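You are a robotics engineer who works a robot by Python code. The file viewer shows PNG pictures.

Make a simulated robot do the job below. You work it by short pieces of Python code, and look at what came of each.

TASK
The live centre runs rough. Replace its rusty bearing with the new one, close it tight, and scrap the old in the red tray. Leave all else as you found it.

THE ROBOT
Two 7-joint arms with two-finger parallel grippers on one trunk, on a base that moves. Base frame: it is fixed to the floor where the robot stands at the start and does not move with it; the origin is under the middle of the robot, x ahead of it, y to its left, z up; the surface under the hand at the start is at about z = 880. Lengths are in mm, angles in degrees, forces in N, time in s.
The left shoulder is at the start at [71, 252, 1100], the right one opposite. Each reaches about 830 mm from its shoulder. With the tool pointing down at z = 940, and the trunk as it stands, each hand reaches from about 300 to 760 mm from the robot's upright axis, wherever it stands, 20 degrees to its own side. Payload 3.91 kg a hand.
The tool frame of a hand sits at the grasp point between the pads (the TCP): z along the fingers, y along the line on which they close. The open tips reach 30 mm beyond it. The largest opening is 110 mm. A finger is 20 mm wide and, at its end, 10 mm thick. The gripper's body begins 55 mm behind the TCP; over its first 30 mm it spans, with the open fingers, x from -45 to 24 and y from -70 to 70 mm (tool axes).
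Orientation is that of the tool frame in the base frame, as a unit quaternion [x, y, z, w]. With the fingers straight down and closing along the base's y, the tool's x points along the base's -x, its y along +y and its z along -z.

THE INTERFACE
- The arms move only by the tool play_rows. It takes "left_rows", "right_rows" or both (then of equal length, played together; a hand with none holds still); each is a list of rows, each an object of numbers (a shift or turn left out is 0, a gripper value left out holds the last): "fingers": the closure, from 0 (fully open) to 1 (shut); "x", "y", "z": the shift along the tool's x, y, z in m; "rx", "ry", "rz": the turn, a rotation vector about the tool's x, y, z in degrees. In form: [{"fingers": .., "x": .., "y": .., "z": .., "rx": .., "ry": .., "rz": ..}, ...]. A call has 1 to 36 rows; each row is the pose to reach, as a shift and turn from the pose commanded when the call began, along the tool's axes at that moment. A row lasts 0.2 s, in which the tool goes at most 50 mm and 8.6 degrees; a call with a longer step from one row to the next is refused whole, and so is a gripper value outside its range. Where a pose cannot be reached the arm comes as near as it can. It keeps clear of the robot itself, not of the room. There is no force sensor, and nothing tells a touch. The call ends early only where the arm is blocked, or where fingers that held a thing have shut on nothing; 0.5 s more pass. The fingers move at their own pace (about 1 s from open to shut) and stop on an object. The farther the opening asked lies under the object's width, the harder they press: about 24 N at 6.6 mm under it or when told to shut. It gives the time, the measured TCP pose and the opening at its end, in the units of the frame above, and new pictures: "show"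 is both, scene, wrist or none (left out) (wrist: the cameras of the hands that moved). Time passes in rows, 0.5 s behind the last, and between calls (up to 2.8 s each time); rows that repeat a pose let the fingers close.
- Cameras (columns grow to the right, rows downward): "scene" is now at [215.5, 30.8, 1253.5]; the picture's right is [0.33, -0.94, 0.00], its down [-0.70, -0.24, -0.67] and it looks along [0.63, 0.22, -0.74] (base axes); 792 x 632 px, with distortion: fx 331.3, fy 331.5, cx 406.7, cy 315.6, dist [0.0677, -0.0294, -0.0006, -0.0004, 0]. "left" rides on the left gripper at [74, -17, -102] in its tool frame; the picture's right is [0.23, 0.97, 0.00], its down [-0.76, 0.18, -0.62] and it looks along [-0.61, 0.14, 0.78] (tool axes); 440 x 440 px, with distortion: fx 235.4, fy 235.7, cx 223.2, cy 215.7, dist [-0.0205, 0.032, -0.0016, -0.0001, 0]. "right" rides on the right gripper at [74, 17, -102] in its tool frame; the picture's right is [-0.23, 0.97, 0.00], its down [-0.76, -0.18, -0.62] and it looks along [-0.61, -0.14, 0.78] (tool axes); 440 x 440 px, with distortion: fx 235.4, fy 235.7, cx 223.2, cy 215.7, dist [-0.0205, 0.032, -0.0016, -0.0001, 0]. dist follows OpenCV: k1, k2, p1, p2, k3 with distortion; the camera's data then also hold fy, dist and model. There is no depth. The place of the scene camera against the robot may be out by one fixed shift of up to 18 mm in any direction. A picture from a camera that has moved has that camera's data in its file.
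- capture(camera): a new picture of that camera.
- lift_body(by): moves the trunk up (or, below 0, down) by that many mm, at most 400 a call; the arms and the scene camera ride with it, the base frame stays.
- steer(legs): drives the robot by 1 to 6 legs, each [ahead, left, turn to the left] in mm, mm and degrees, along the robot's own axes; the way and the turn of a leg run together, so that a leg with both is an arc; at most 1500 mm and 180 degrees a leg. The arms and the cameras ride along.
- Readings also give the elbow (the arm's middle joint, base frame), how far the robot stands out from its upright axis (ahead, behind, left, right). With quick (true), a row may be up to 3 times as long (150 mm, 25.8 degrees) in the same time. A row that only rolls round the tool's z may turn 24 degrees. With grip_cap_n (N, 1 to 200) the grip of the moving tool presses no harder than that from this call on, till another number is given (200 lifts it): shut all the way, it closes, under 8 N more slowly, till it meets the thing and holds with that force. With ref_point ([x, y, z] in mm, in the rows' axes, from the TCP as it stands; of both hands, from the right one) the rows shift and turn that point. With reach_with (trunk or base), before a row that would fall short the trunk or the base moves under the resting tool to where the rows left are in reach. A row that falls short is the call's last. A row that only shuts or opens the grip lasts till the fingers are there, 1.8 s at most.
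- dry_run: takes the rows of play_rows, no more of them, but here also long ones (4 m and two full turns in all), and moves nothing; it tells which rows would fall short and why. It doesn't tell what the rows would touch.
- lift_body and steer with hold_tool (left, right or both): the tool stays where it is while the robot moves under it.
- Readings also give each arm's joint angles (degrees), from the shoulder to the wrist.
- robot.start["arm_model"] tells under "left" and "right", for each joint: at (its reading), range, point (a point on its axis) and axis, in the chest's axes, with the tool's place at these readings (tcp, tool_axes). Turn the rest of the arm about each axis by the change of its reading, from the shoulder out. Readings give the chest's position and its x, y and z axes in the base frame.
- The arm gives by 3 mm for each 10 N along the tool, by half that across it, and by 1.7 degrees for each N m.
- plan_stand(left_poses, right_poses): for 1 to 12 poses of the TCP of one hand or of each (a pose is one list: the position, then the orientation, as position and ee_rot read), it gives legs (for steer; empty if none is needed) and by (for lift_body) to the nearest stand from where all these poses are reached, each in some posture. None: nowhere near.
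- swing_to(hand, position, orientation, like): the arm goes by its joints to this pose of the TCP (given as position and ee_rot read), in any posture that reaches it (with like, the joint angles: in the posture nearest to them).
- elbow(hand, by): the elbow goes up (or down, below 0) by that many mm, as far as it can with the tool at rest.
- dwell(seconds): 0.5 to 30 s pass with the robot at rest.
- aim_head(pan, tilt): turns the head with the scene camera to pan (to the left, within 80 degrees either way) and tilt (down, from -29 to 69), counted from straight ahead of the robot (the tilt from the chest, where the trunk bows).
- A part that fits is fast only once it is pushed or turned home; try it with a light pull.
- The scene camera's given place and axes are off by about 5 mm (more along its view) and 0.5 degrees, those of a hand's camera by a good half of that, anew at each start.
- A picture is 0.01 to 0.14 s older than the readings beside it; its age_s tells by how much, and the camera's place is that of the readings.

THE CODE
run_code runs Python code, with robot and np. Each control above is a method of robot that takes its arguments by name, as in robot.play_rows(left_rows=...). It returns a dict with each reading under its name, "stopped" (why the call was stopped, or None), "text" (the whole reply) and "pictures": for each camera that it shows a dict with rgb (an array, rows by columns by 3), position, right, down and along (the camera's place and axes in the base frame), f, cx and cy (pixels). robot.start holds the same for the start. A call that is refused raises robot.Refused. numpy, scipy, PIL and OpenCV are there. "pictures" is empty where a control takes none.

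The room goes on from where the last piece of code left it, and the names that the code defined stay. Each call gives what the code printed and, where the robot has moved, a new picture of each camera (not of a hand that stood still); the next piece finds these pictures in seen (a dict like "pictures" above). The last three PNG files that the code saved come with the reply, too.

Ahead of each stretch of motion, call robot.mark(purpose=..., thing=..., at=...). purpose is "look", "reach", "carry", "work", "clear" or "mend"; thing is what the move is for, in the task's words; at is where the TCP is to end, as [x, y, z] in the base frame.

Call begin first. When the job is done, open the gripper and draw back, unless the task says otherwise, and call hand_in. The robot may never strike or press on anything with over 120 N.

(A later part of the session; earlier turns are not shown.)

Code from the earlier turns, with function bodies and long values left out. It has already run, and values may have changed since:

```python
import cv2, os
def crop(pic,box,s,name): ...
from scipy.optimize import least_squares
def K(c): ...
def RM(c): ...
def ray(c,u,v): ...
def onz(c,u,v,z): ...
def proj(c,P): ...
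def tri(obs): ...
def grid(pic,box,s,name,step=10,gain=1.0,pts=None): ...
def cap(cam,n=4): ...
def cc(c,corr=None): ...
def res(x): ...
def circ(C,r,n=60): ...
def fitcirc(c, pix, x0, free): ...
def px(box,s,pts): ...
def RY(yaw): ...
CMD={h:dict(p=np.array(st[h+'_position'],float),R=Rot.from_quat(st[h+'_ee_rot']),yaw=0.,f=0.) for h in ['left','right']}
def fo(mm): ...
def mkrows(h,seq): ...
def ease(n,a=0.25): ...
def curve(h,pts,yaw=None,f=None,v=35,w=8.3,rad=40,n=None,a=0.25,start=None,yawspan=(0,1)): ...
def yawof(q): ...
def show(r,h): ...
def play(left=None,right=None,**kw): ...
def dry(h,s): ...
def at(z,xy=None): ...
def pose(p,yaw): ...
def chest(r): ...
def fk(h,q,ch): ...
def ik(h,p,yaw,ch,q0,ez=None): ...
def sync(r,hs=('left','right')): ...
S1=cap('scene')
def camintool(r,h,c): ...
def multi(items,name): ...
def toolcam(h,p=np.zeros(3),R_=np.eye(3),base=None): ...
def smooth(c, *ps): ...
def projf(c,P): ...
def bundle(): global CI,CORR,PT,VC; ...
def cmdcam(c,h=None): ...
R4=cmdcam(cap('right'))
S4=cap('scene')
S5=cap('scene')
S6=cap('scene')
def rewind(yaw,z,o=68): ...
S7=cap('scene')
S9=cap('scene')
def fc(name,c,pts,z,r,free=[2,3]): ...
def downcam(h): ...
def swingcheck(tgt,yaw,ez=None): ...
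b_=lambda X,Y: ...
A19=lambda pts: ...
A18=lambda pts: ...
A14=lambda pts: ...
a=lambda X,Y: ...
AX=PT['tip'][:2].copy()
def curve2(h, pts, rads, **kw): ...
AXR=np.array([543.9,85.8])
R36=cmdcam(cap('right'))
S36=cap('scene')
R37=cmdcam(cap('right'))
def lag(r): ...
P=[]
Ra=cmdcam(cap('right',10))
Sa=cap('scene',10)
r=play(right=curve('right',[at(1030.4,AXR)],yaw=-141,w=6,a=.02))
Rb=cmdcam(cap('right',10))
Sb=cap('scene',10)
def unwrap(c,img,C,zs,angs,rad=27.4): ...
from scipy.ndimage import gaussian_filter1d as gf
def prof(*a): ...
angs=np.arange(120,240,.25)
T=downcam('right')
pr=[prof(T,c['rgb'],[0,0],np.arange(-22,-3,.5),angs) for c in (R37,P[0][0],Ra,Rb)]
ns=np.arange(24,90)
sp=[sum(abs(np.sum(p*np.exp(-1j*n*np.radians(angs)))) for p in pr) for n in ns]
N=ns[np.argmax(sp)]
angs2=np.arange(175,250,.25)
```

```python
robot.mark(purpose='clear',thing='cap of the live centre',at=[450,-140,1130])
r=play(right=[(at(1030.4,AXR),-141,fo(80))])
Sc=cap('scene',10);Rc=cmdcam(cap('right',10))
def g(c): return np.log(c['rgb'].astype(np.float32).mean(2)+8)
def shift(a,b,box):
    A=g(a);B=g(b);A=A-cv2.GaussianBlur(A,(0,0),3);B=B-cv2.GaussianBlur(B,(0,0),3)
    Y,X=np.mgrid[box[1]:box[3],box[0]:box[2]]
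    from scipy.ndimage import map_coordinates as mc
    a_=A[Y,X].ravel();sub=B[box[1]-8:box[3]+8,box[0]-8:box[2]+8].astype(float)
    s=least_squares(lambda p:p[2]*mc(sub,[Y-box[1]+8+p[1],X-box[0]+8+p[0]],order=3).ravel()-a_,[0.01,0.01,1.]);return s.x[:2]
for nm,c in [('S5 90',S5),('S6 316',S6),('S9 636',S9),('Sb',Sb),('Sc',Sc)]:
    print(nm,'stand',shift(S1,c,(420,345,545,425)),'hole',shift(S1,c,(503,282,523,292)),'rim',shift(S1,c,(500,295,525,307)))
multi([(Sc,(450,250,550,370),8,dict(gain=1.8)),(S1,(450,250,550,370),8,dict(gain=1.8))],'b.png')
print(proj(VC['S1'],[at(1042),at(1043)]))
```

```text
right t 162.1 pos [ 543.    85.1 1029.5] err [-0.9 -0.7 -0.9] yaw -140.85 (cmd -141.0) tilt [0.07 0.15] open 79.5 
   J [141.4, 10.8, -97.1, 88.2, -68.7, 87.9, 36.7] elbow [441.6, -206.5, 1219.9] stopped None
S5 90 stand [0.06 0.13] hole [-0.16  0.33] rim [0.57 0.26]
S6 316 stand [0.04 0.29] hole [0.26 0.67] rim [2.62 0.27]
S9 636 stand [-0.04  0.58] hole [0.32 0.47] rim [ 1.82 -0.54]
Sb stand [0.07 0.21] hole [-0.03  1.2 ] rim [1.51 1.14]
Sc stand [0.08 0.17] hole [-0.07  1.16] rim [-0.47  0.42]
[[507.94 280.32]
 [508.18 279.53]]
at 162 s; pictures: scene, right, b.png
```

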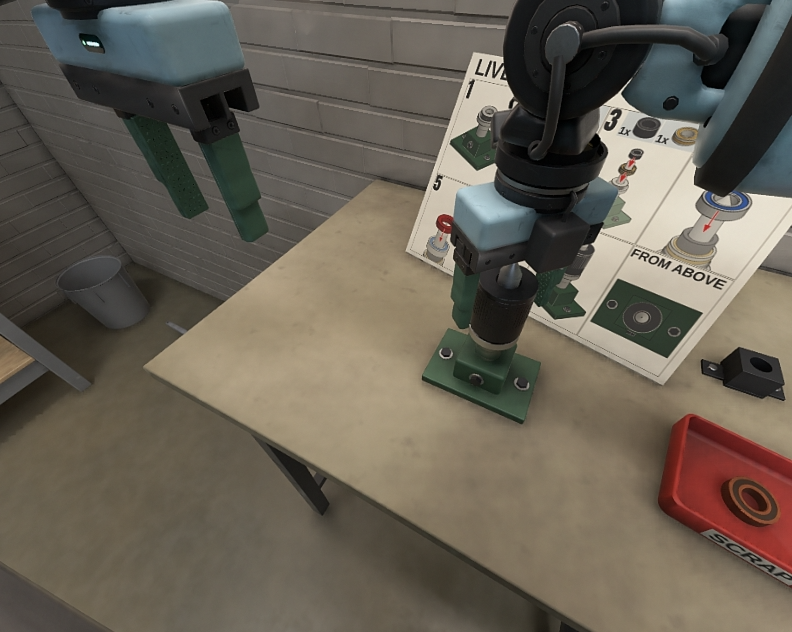

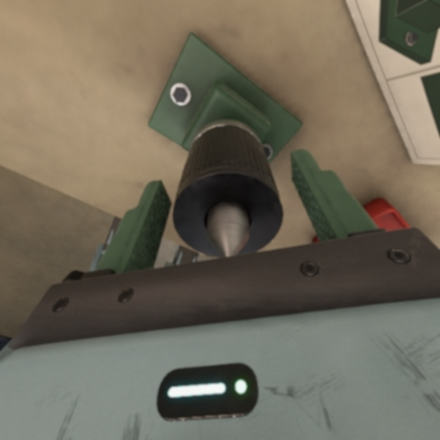

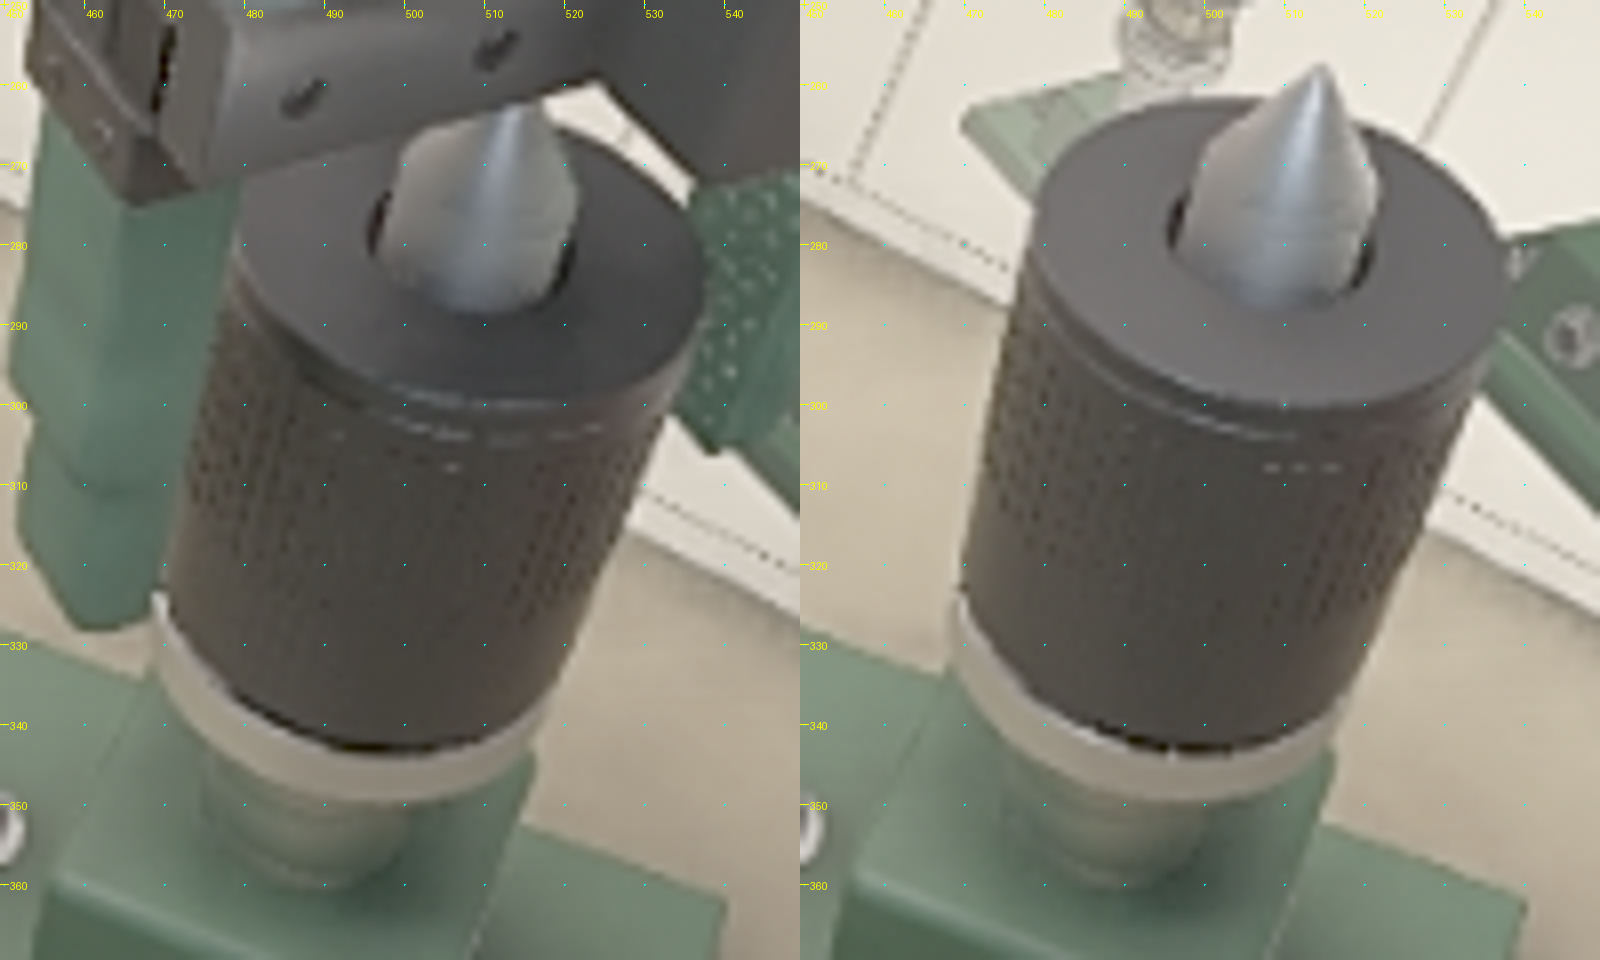

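```python
s=curve2('right',[at(1130,AXR),[470,-120,1130]],[20],v=30)
d=robot.dry_run(right_rows=mkrows('right',s))['text'];print(d)
robot.mark(purpose='clear',thing='live centre',at=[470,-120,1130])
if 'every row' in d:
    r=play(right=s)
    Sd=cap('scene',8)
    for box in [(420,345,545,425),(503,282,523,292),(500,295,525,307),(478,258,500,275),(522,262,540,282),(508,254,520,263)]: print(box,shift(S1,Sd,box))
    multi([(Sd,(450,250,550,370),8,dict(gain=1.8)),(S1,(450,250,550,370),8,dict(gain=1.8))],'b.png')
    print('tray',shift(S1,Sd,(655,410,700,510)))
```

```text
every row is in reach
right t 165.2 pos [ 469.4 -119.4 1129.2] err [-0.6  0.6 -0.8] yaw -140.95 (cmd -141.0) tilt [0.07 0.15] open 79.5 
   J [152.5, 45.8, -90.1, 112.4, -59.5, 102.1, 31.0] elbow [344.3, -390.5, 1239.6] stopped None
(420, 345, 545, 425) [-0.07  0.29]
(503, 282, 523, 292) [-0.18  0.61]
(500, 295, 525, 307) [0.34 0.73]
(478, 258, 500, 275) [-0.21  0.62]
(522, 262, 540, 282) [-0.28  0.62]
(508, 254, 520, 263) [-0.34  0.79]
tray [0.92 0.41]
at 165 s; pictures: scene, right, b.png
```

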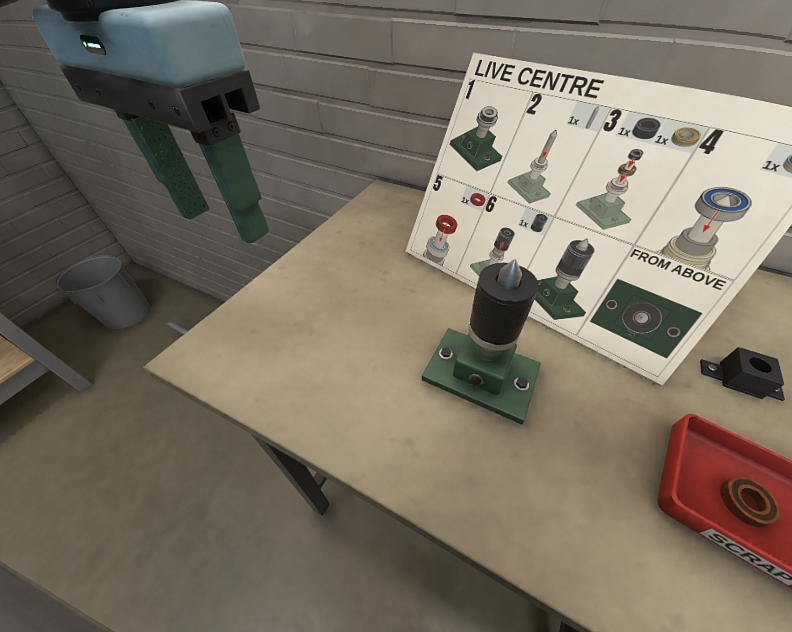

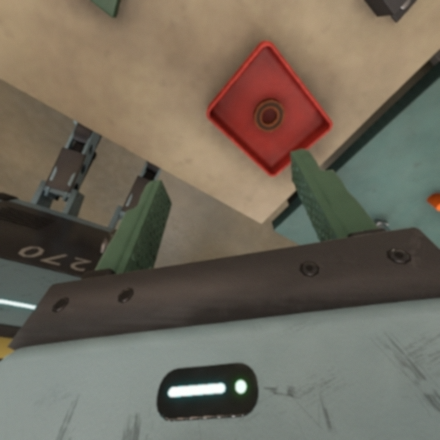

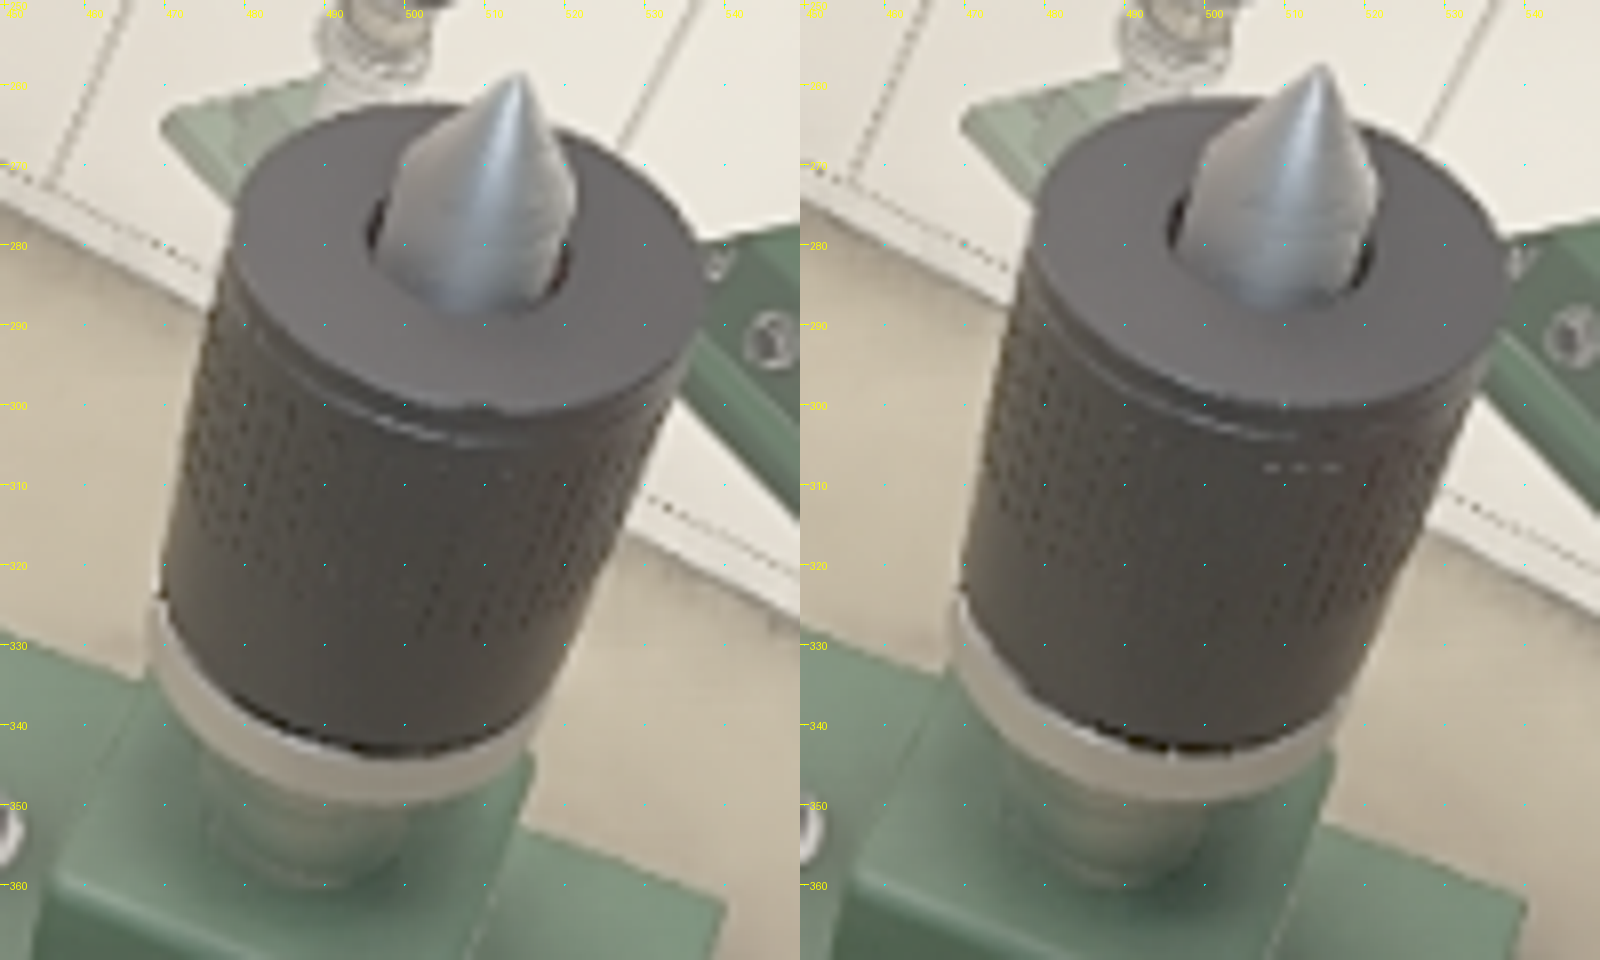

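Request:
hand_in()

```text
Handed in.
```

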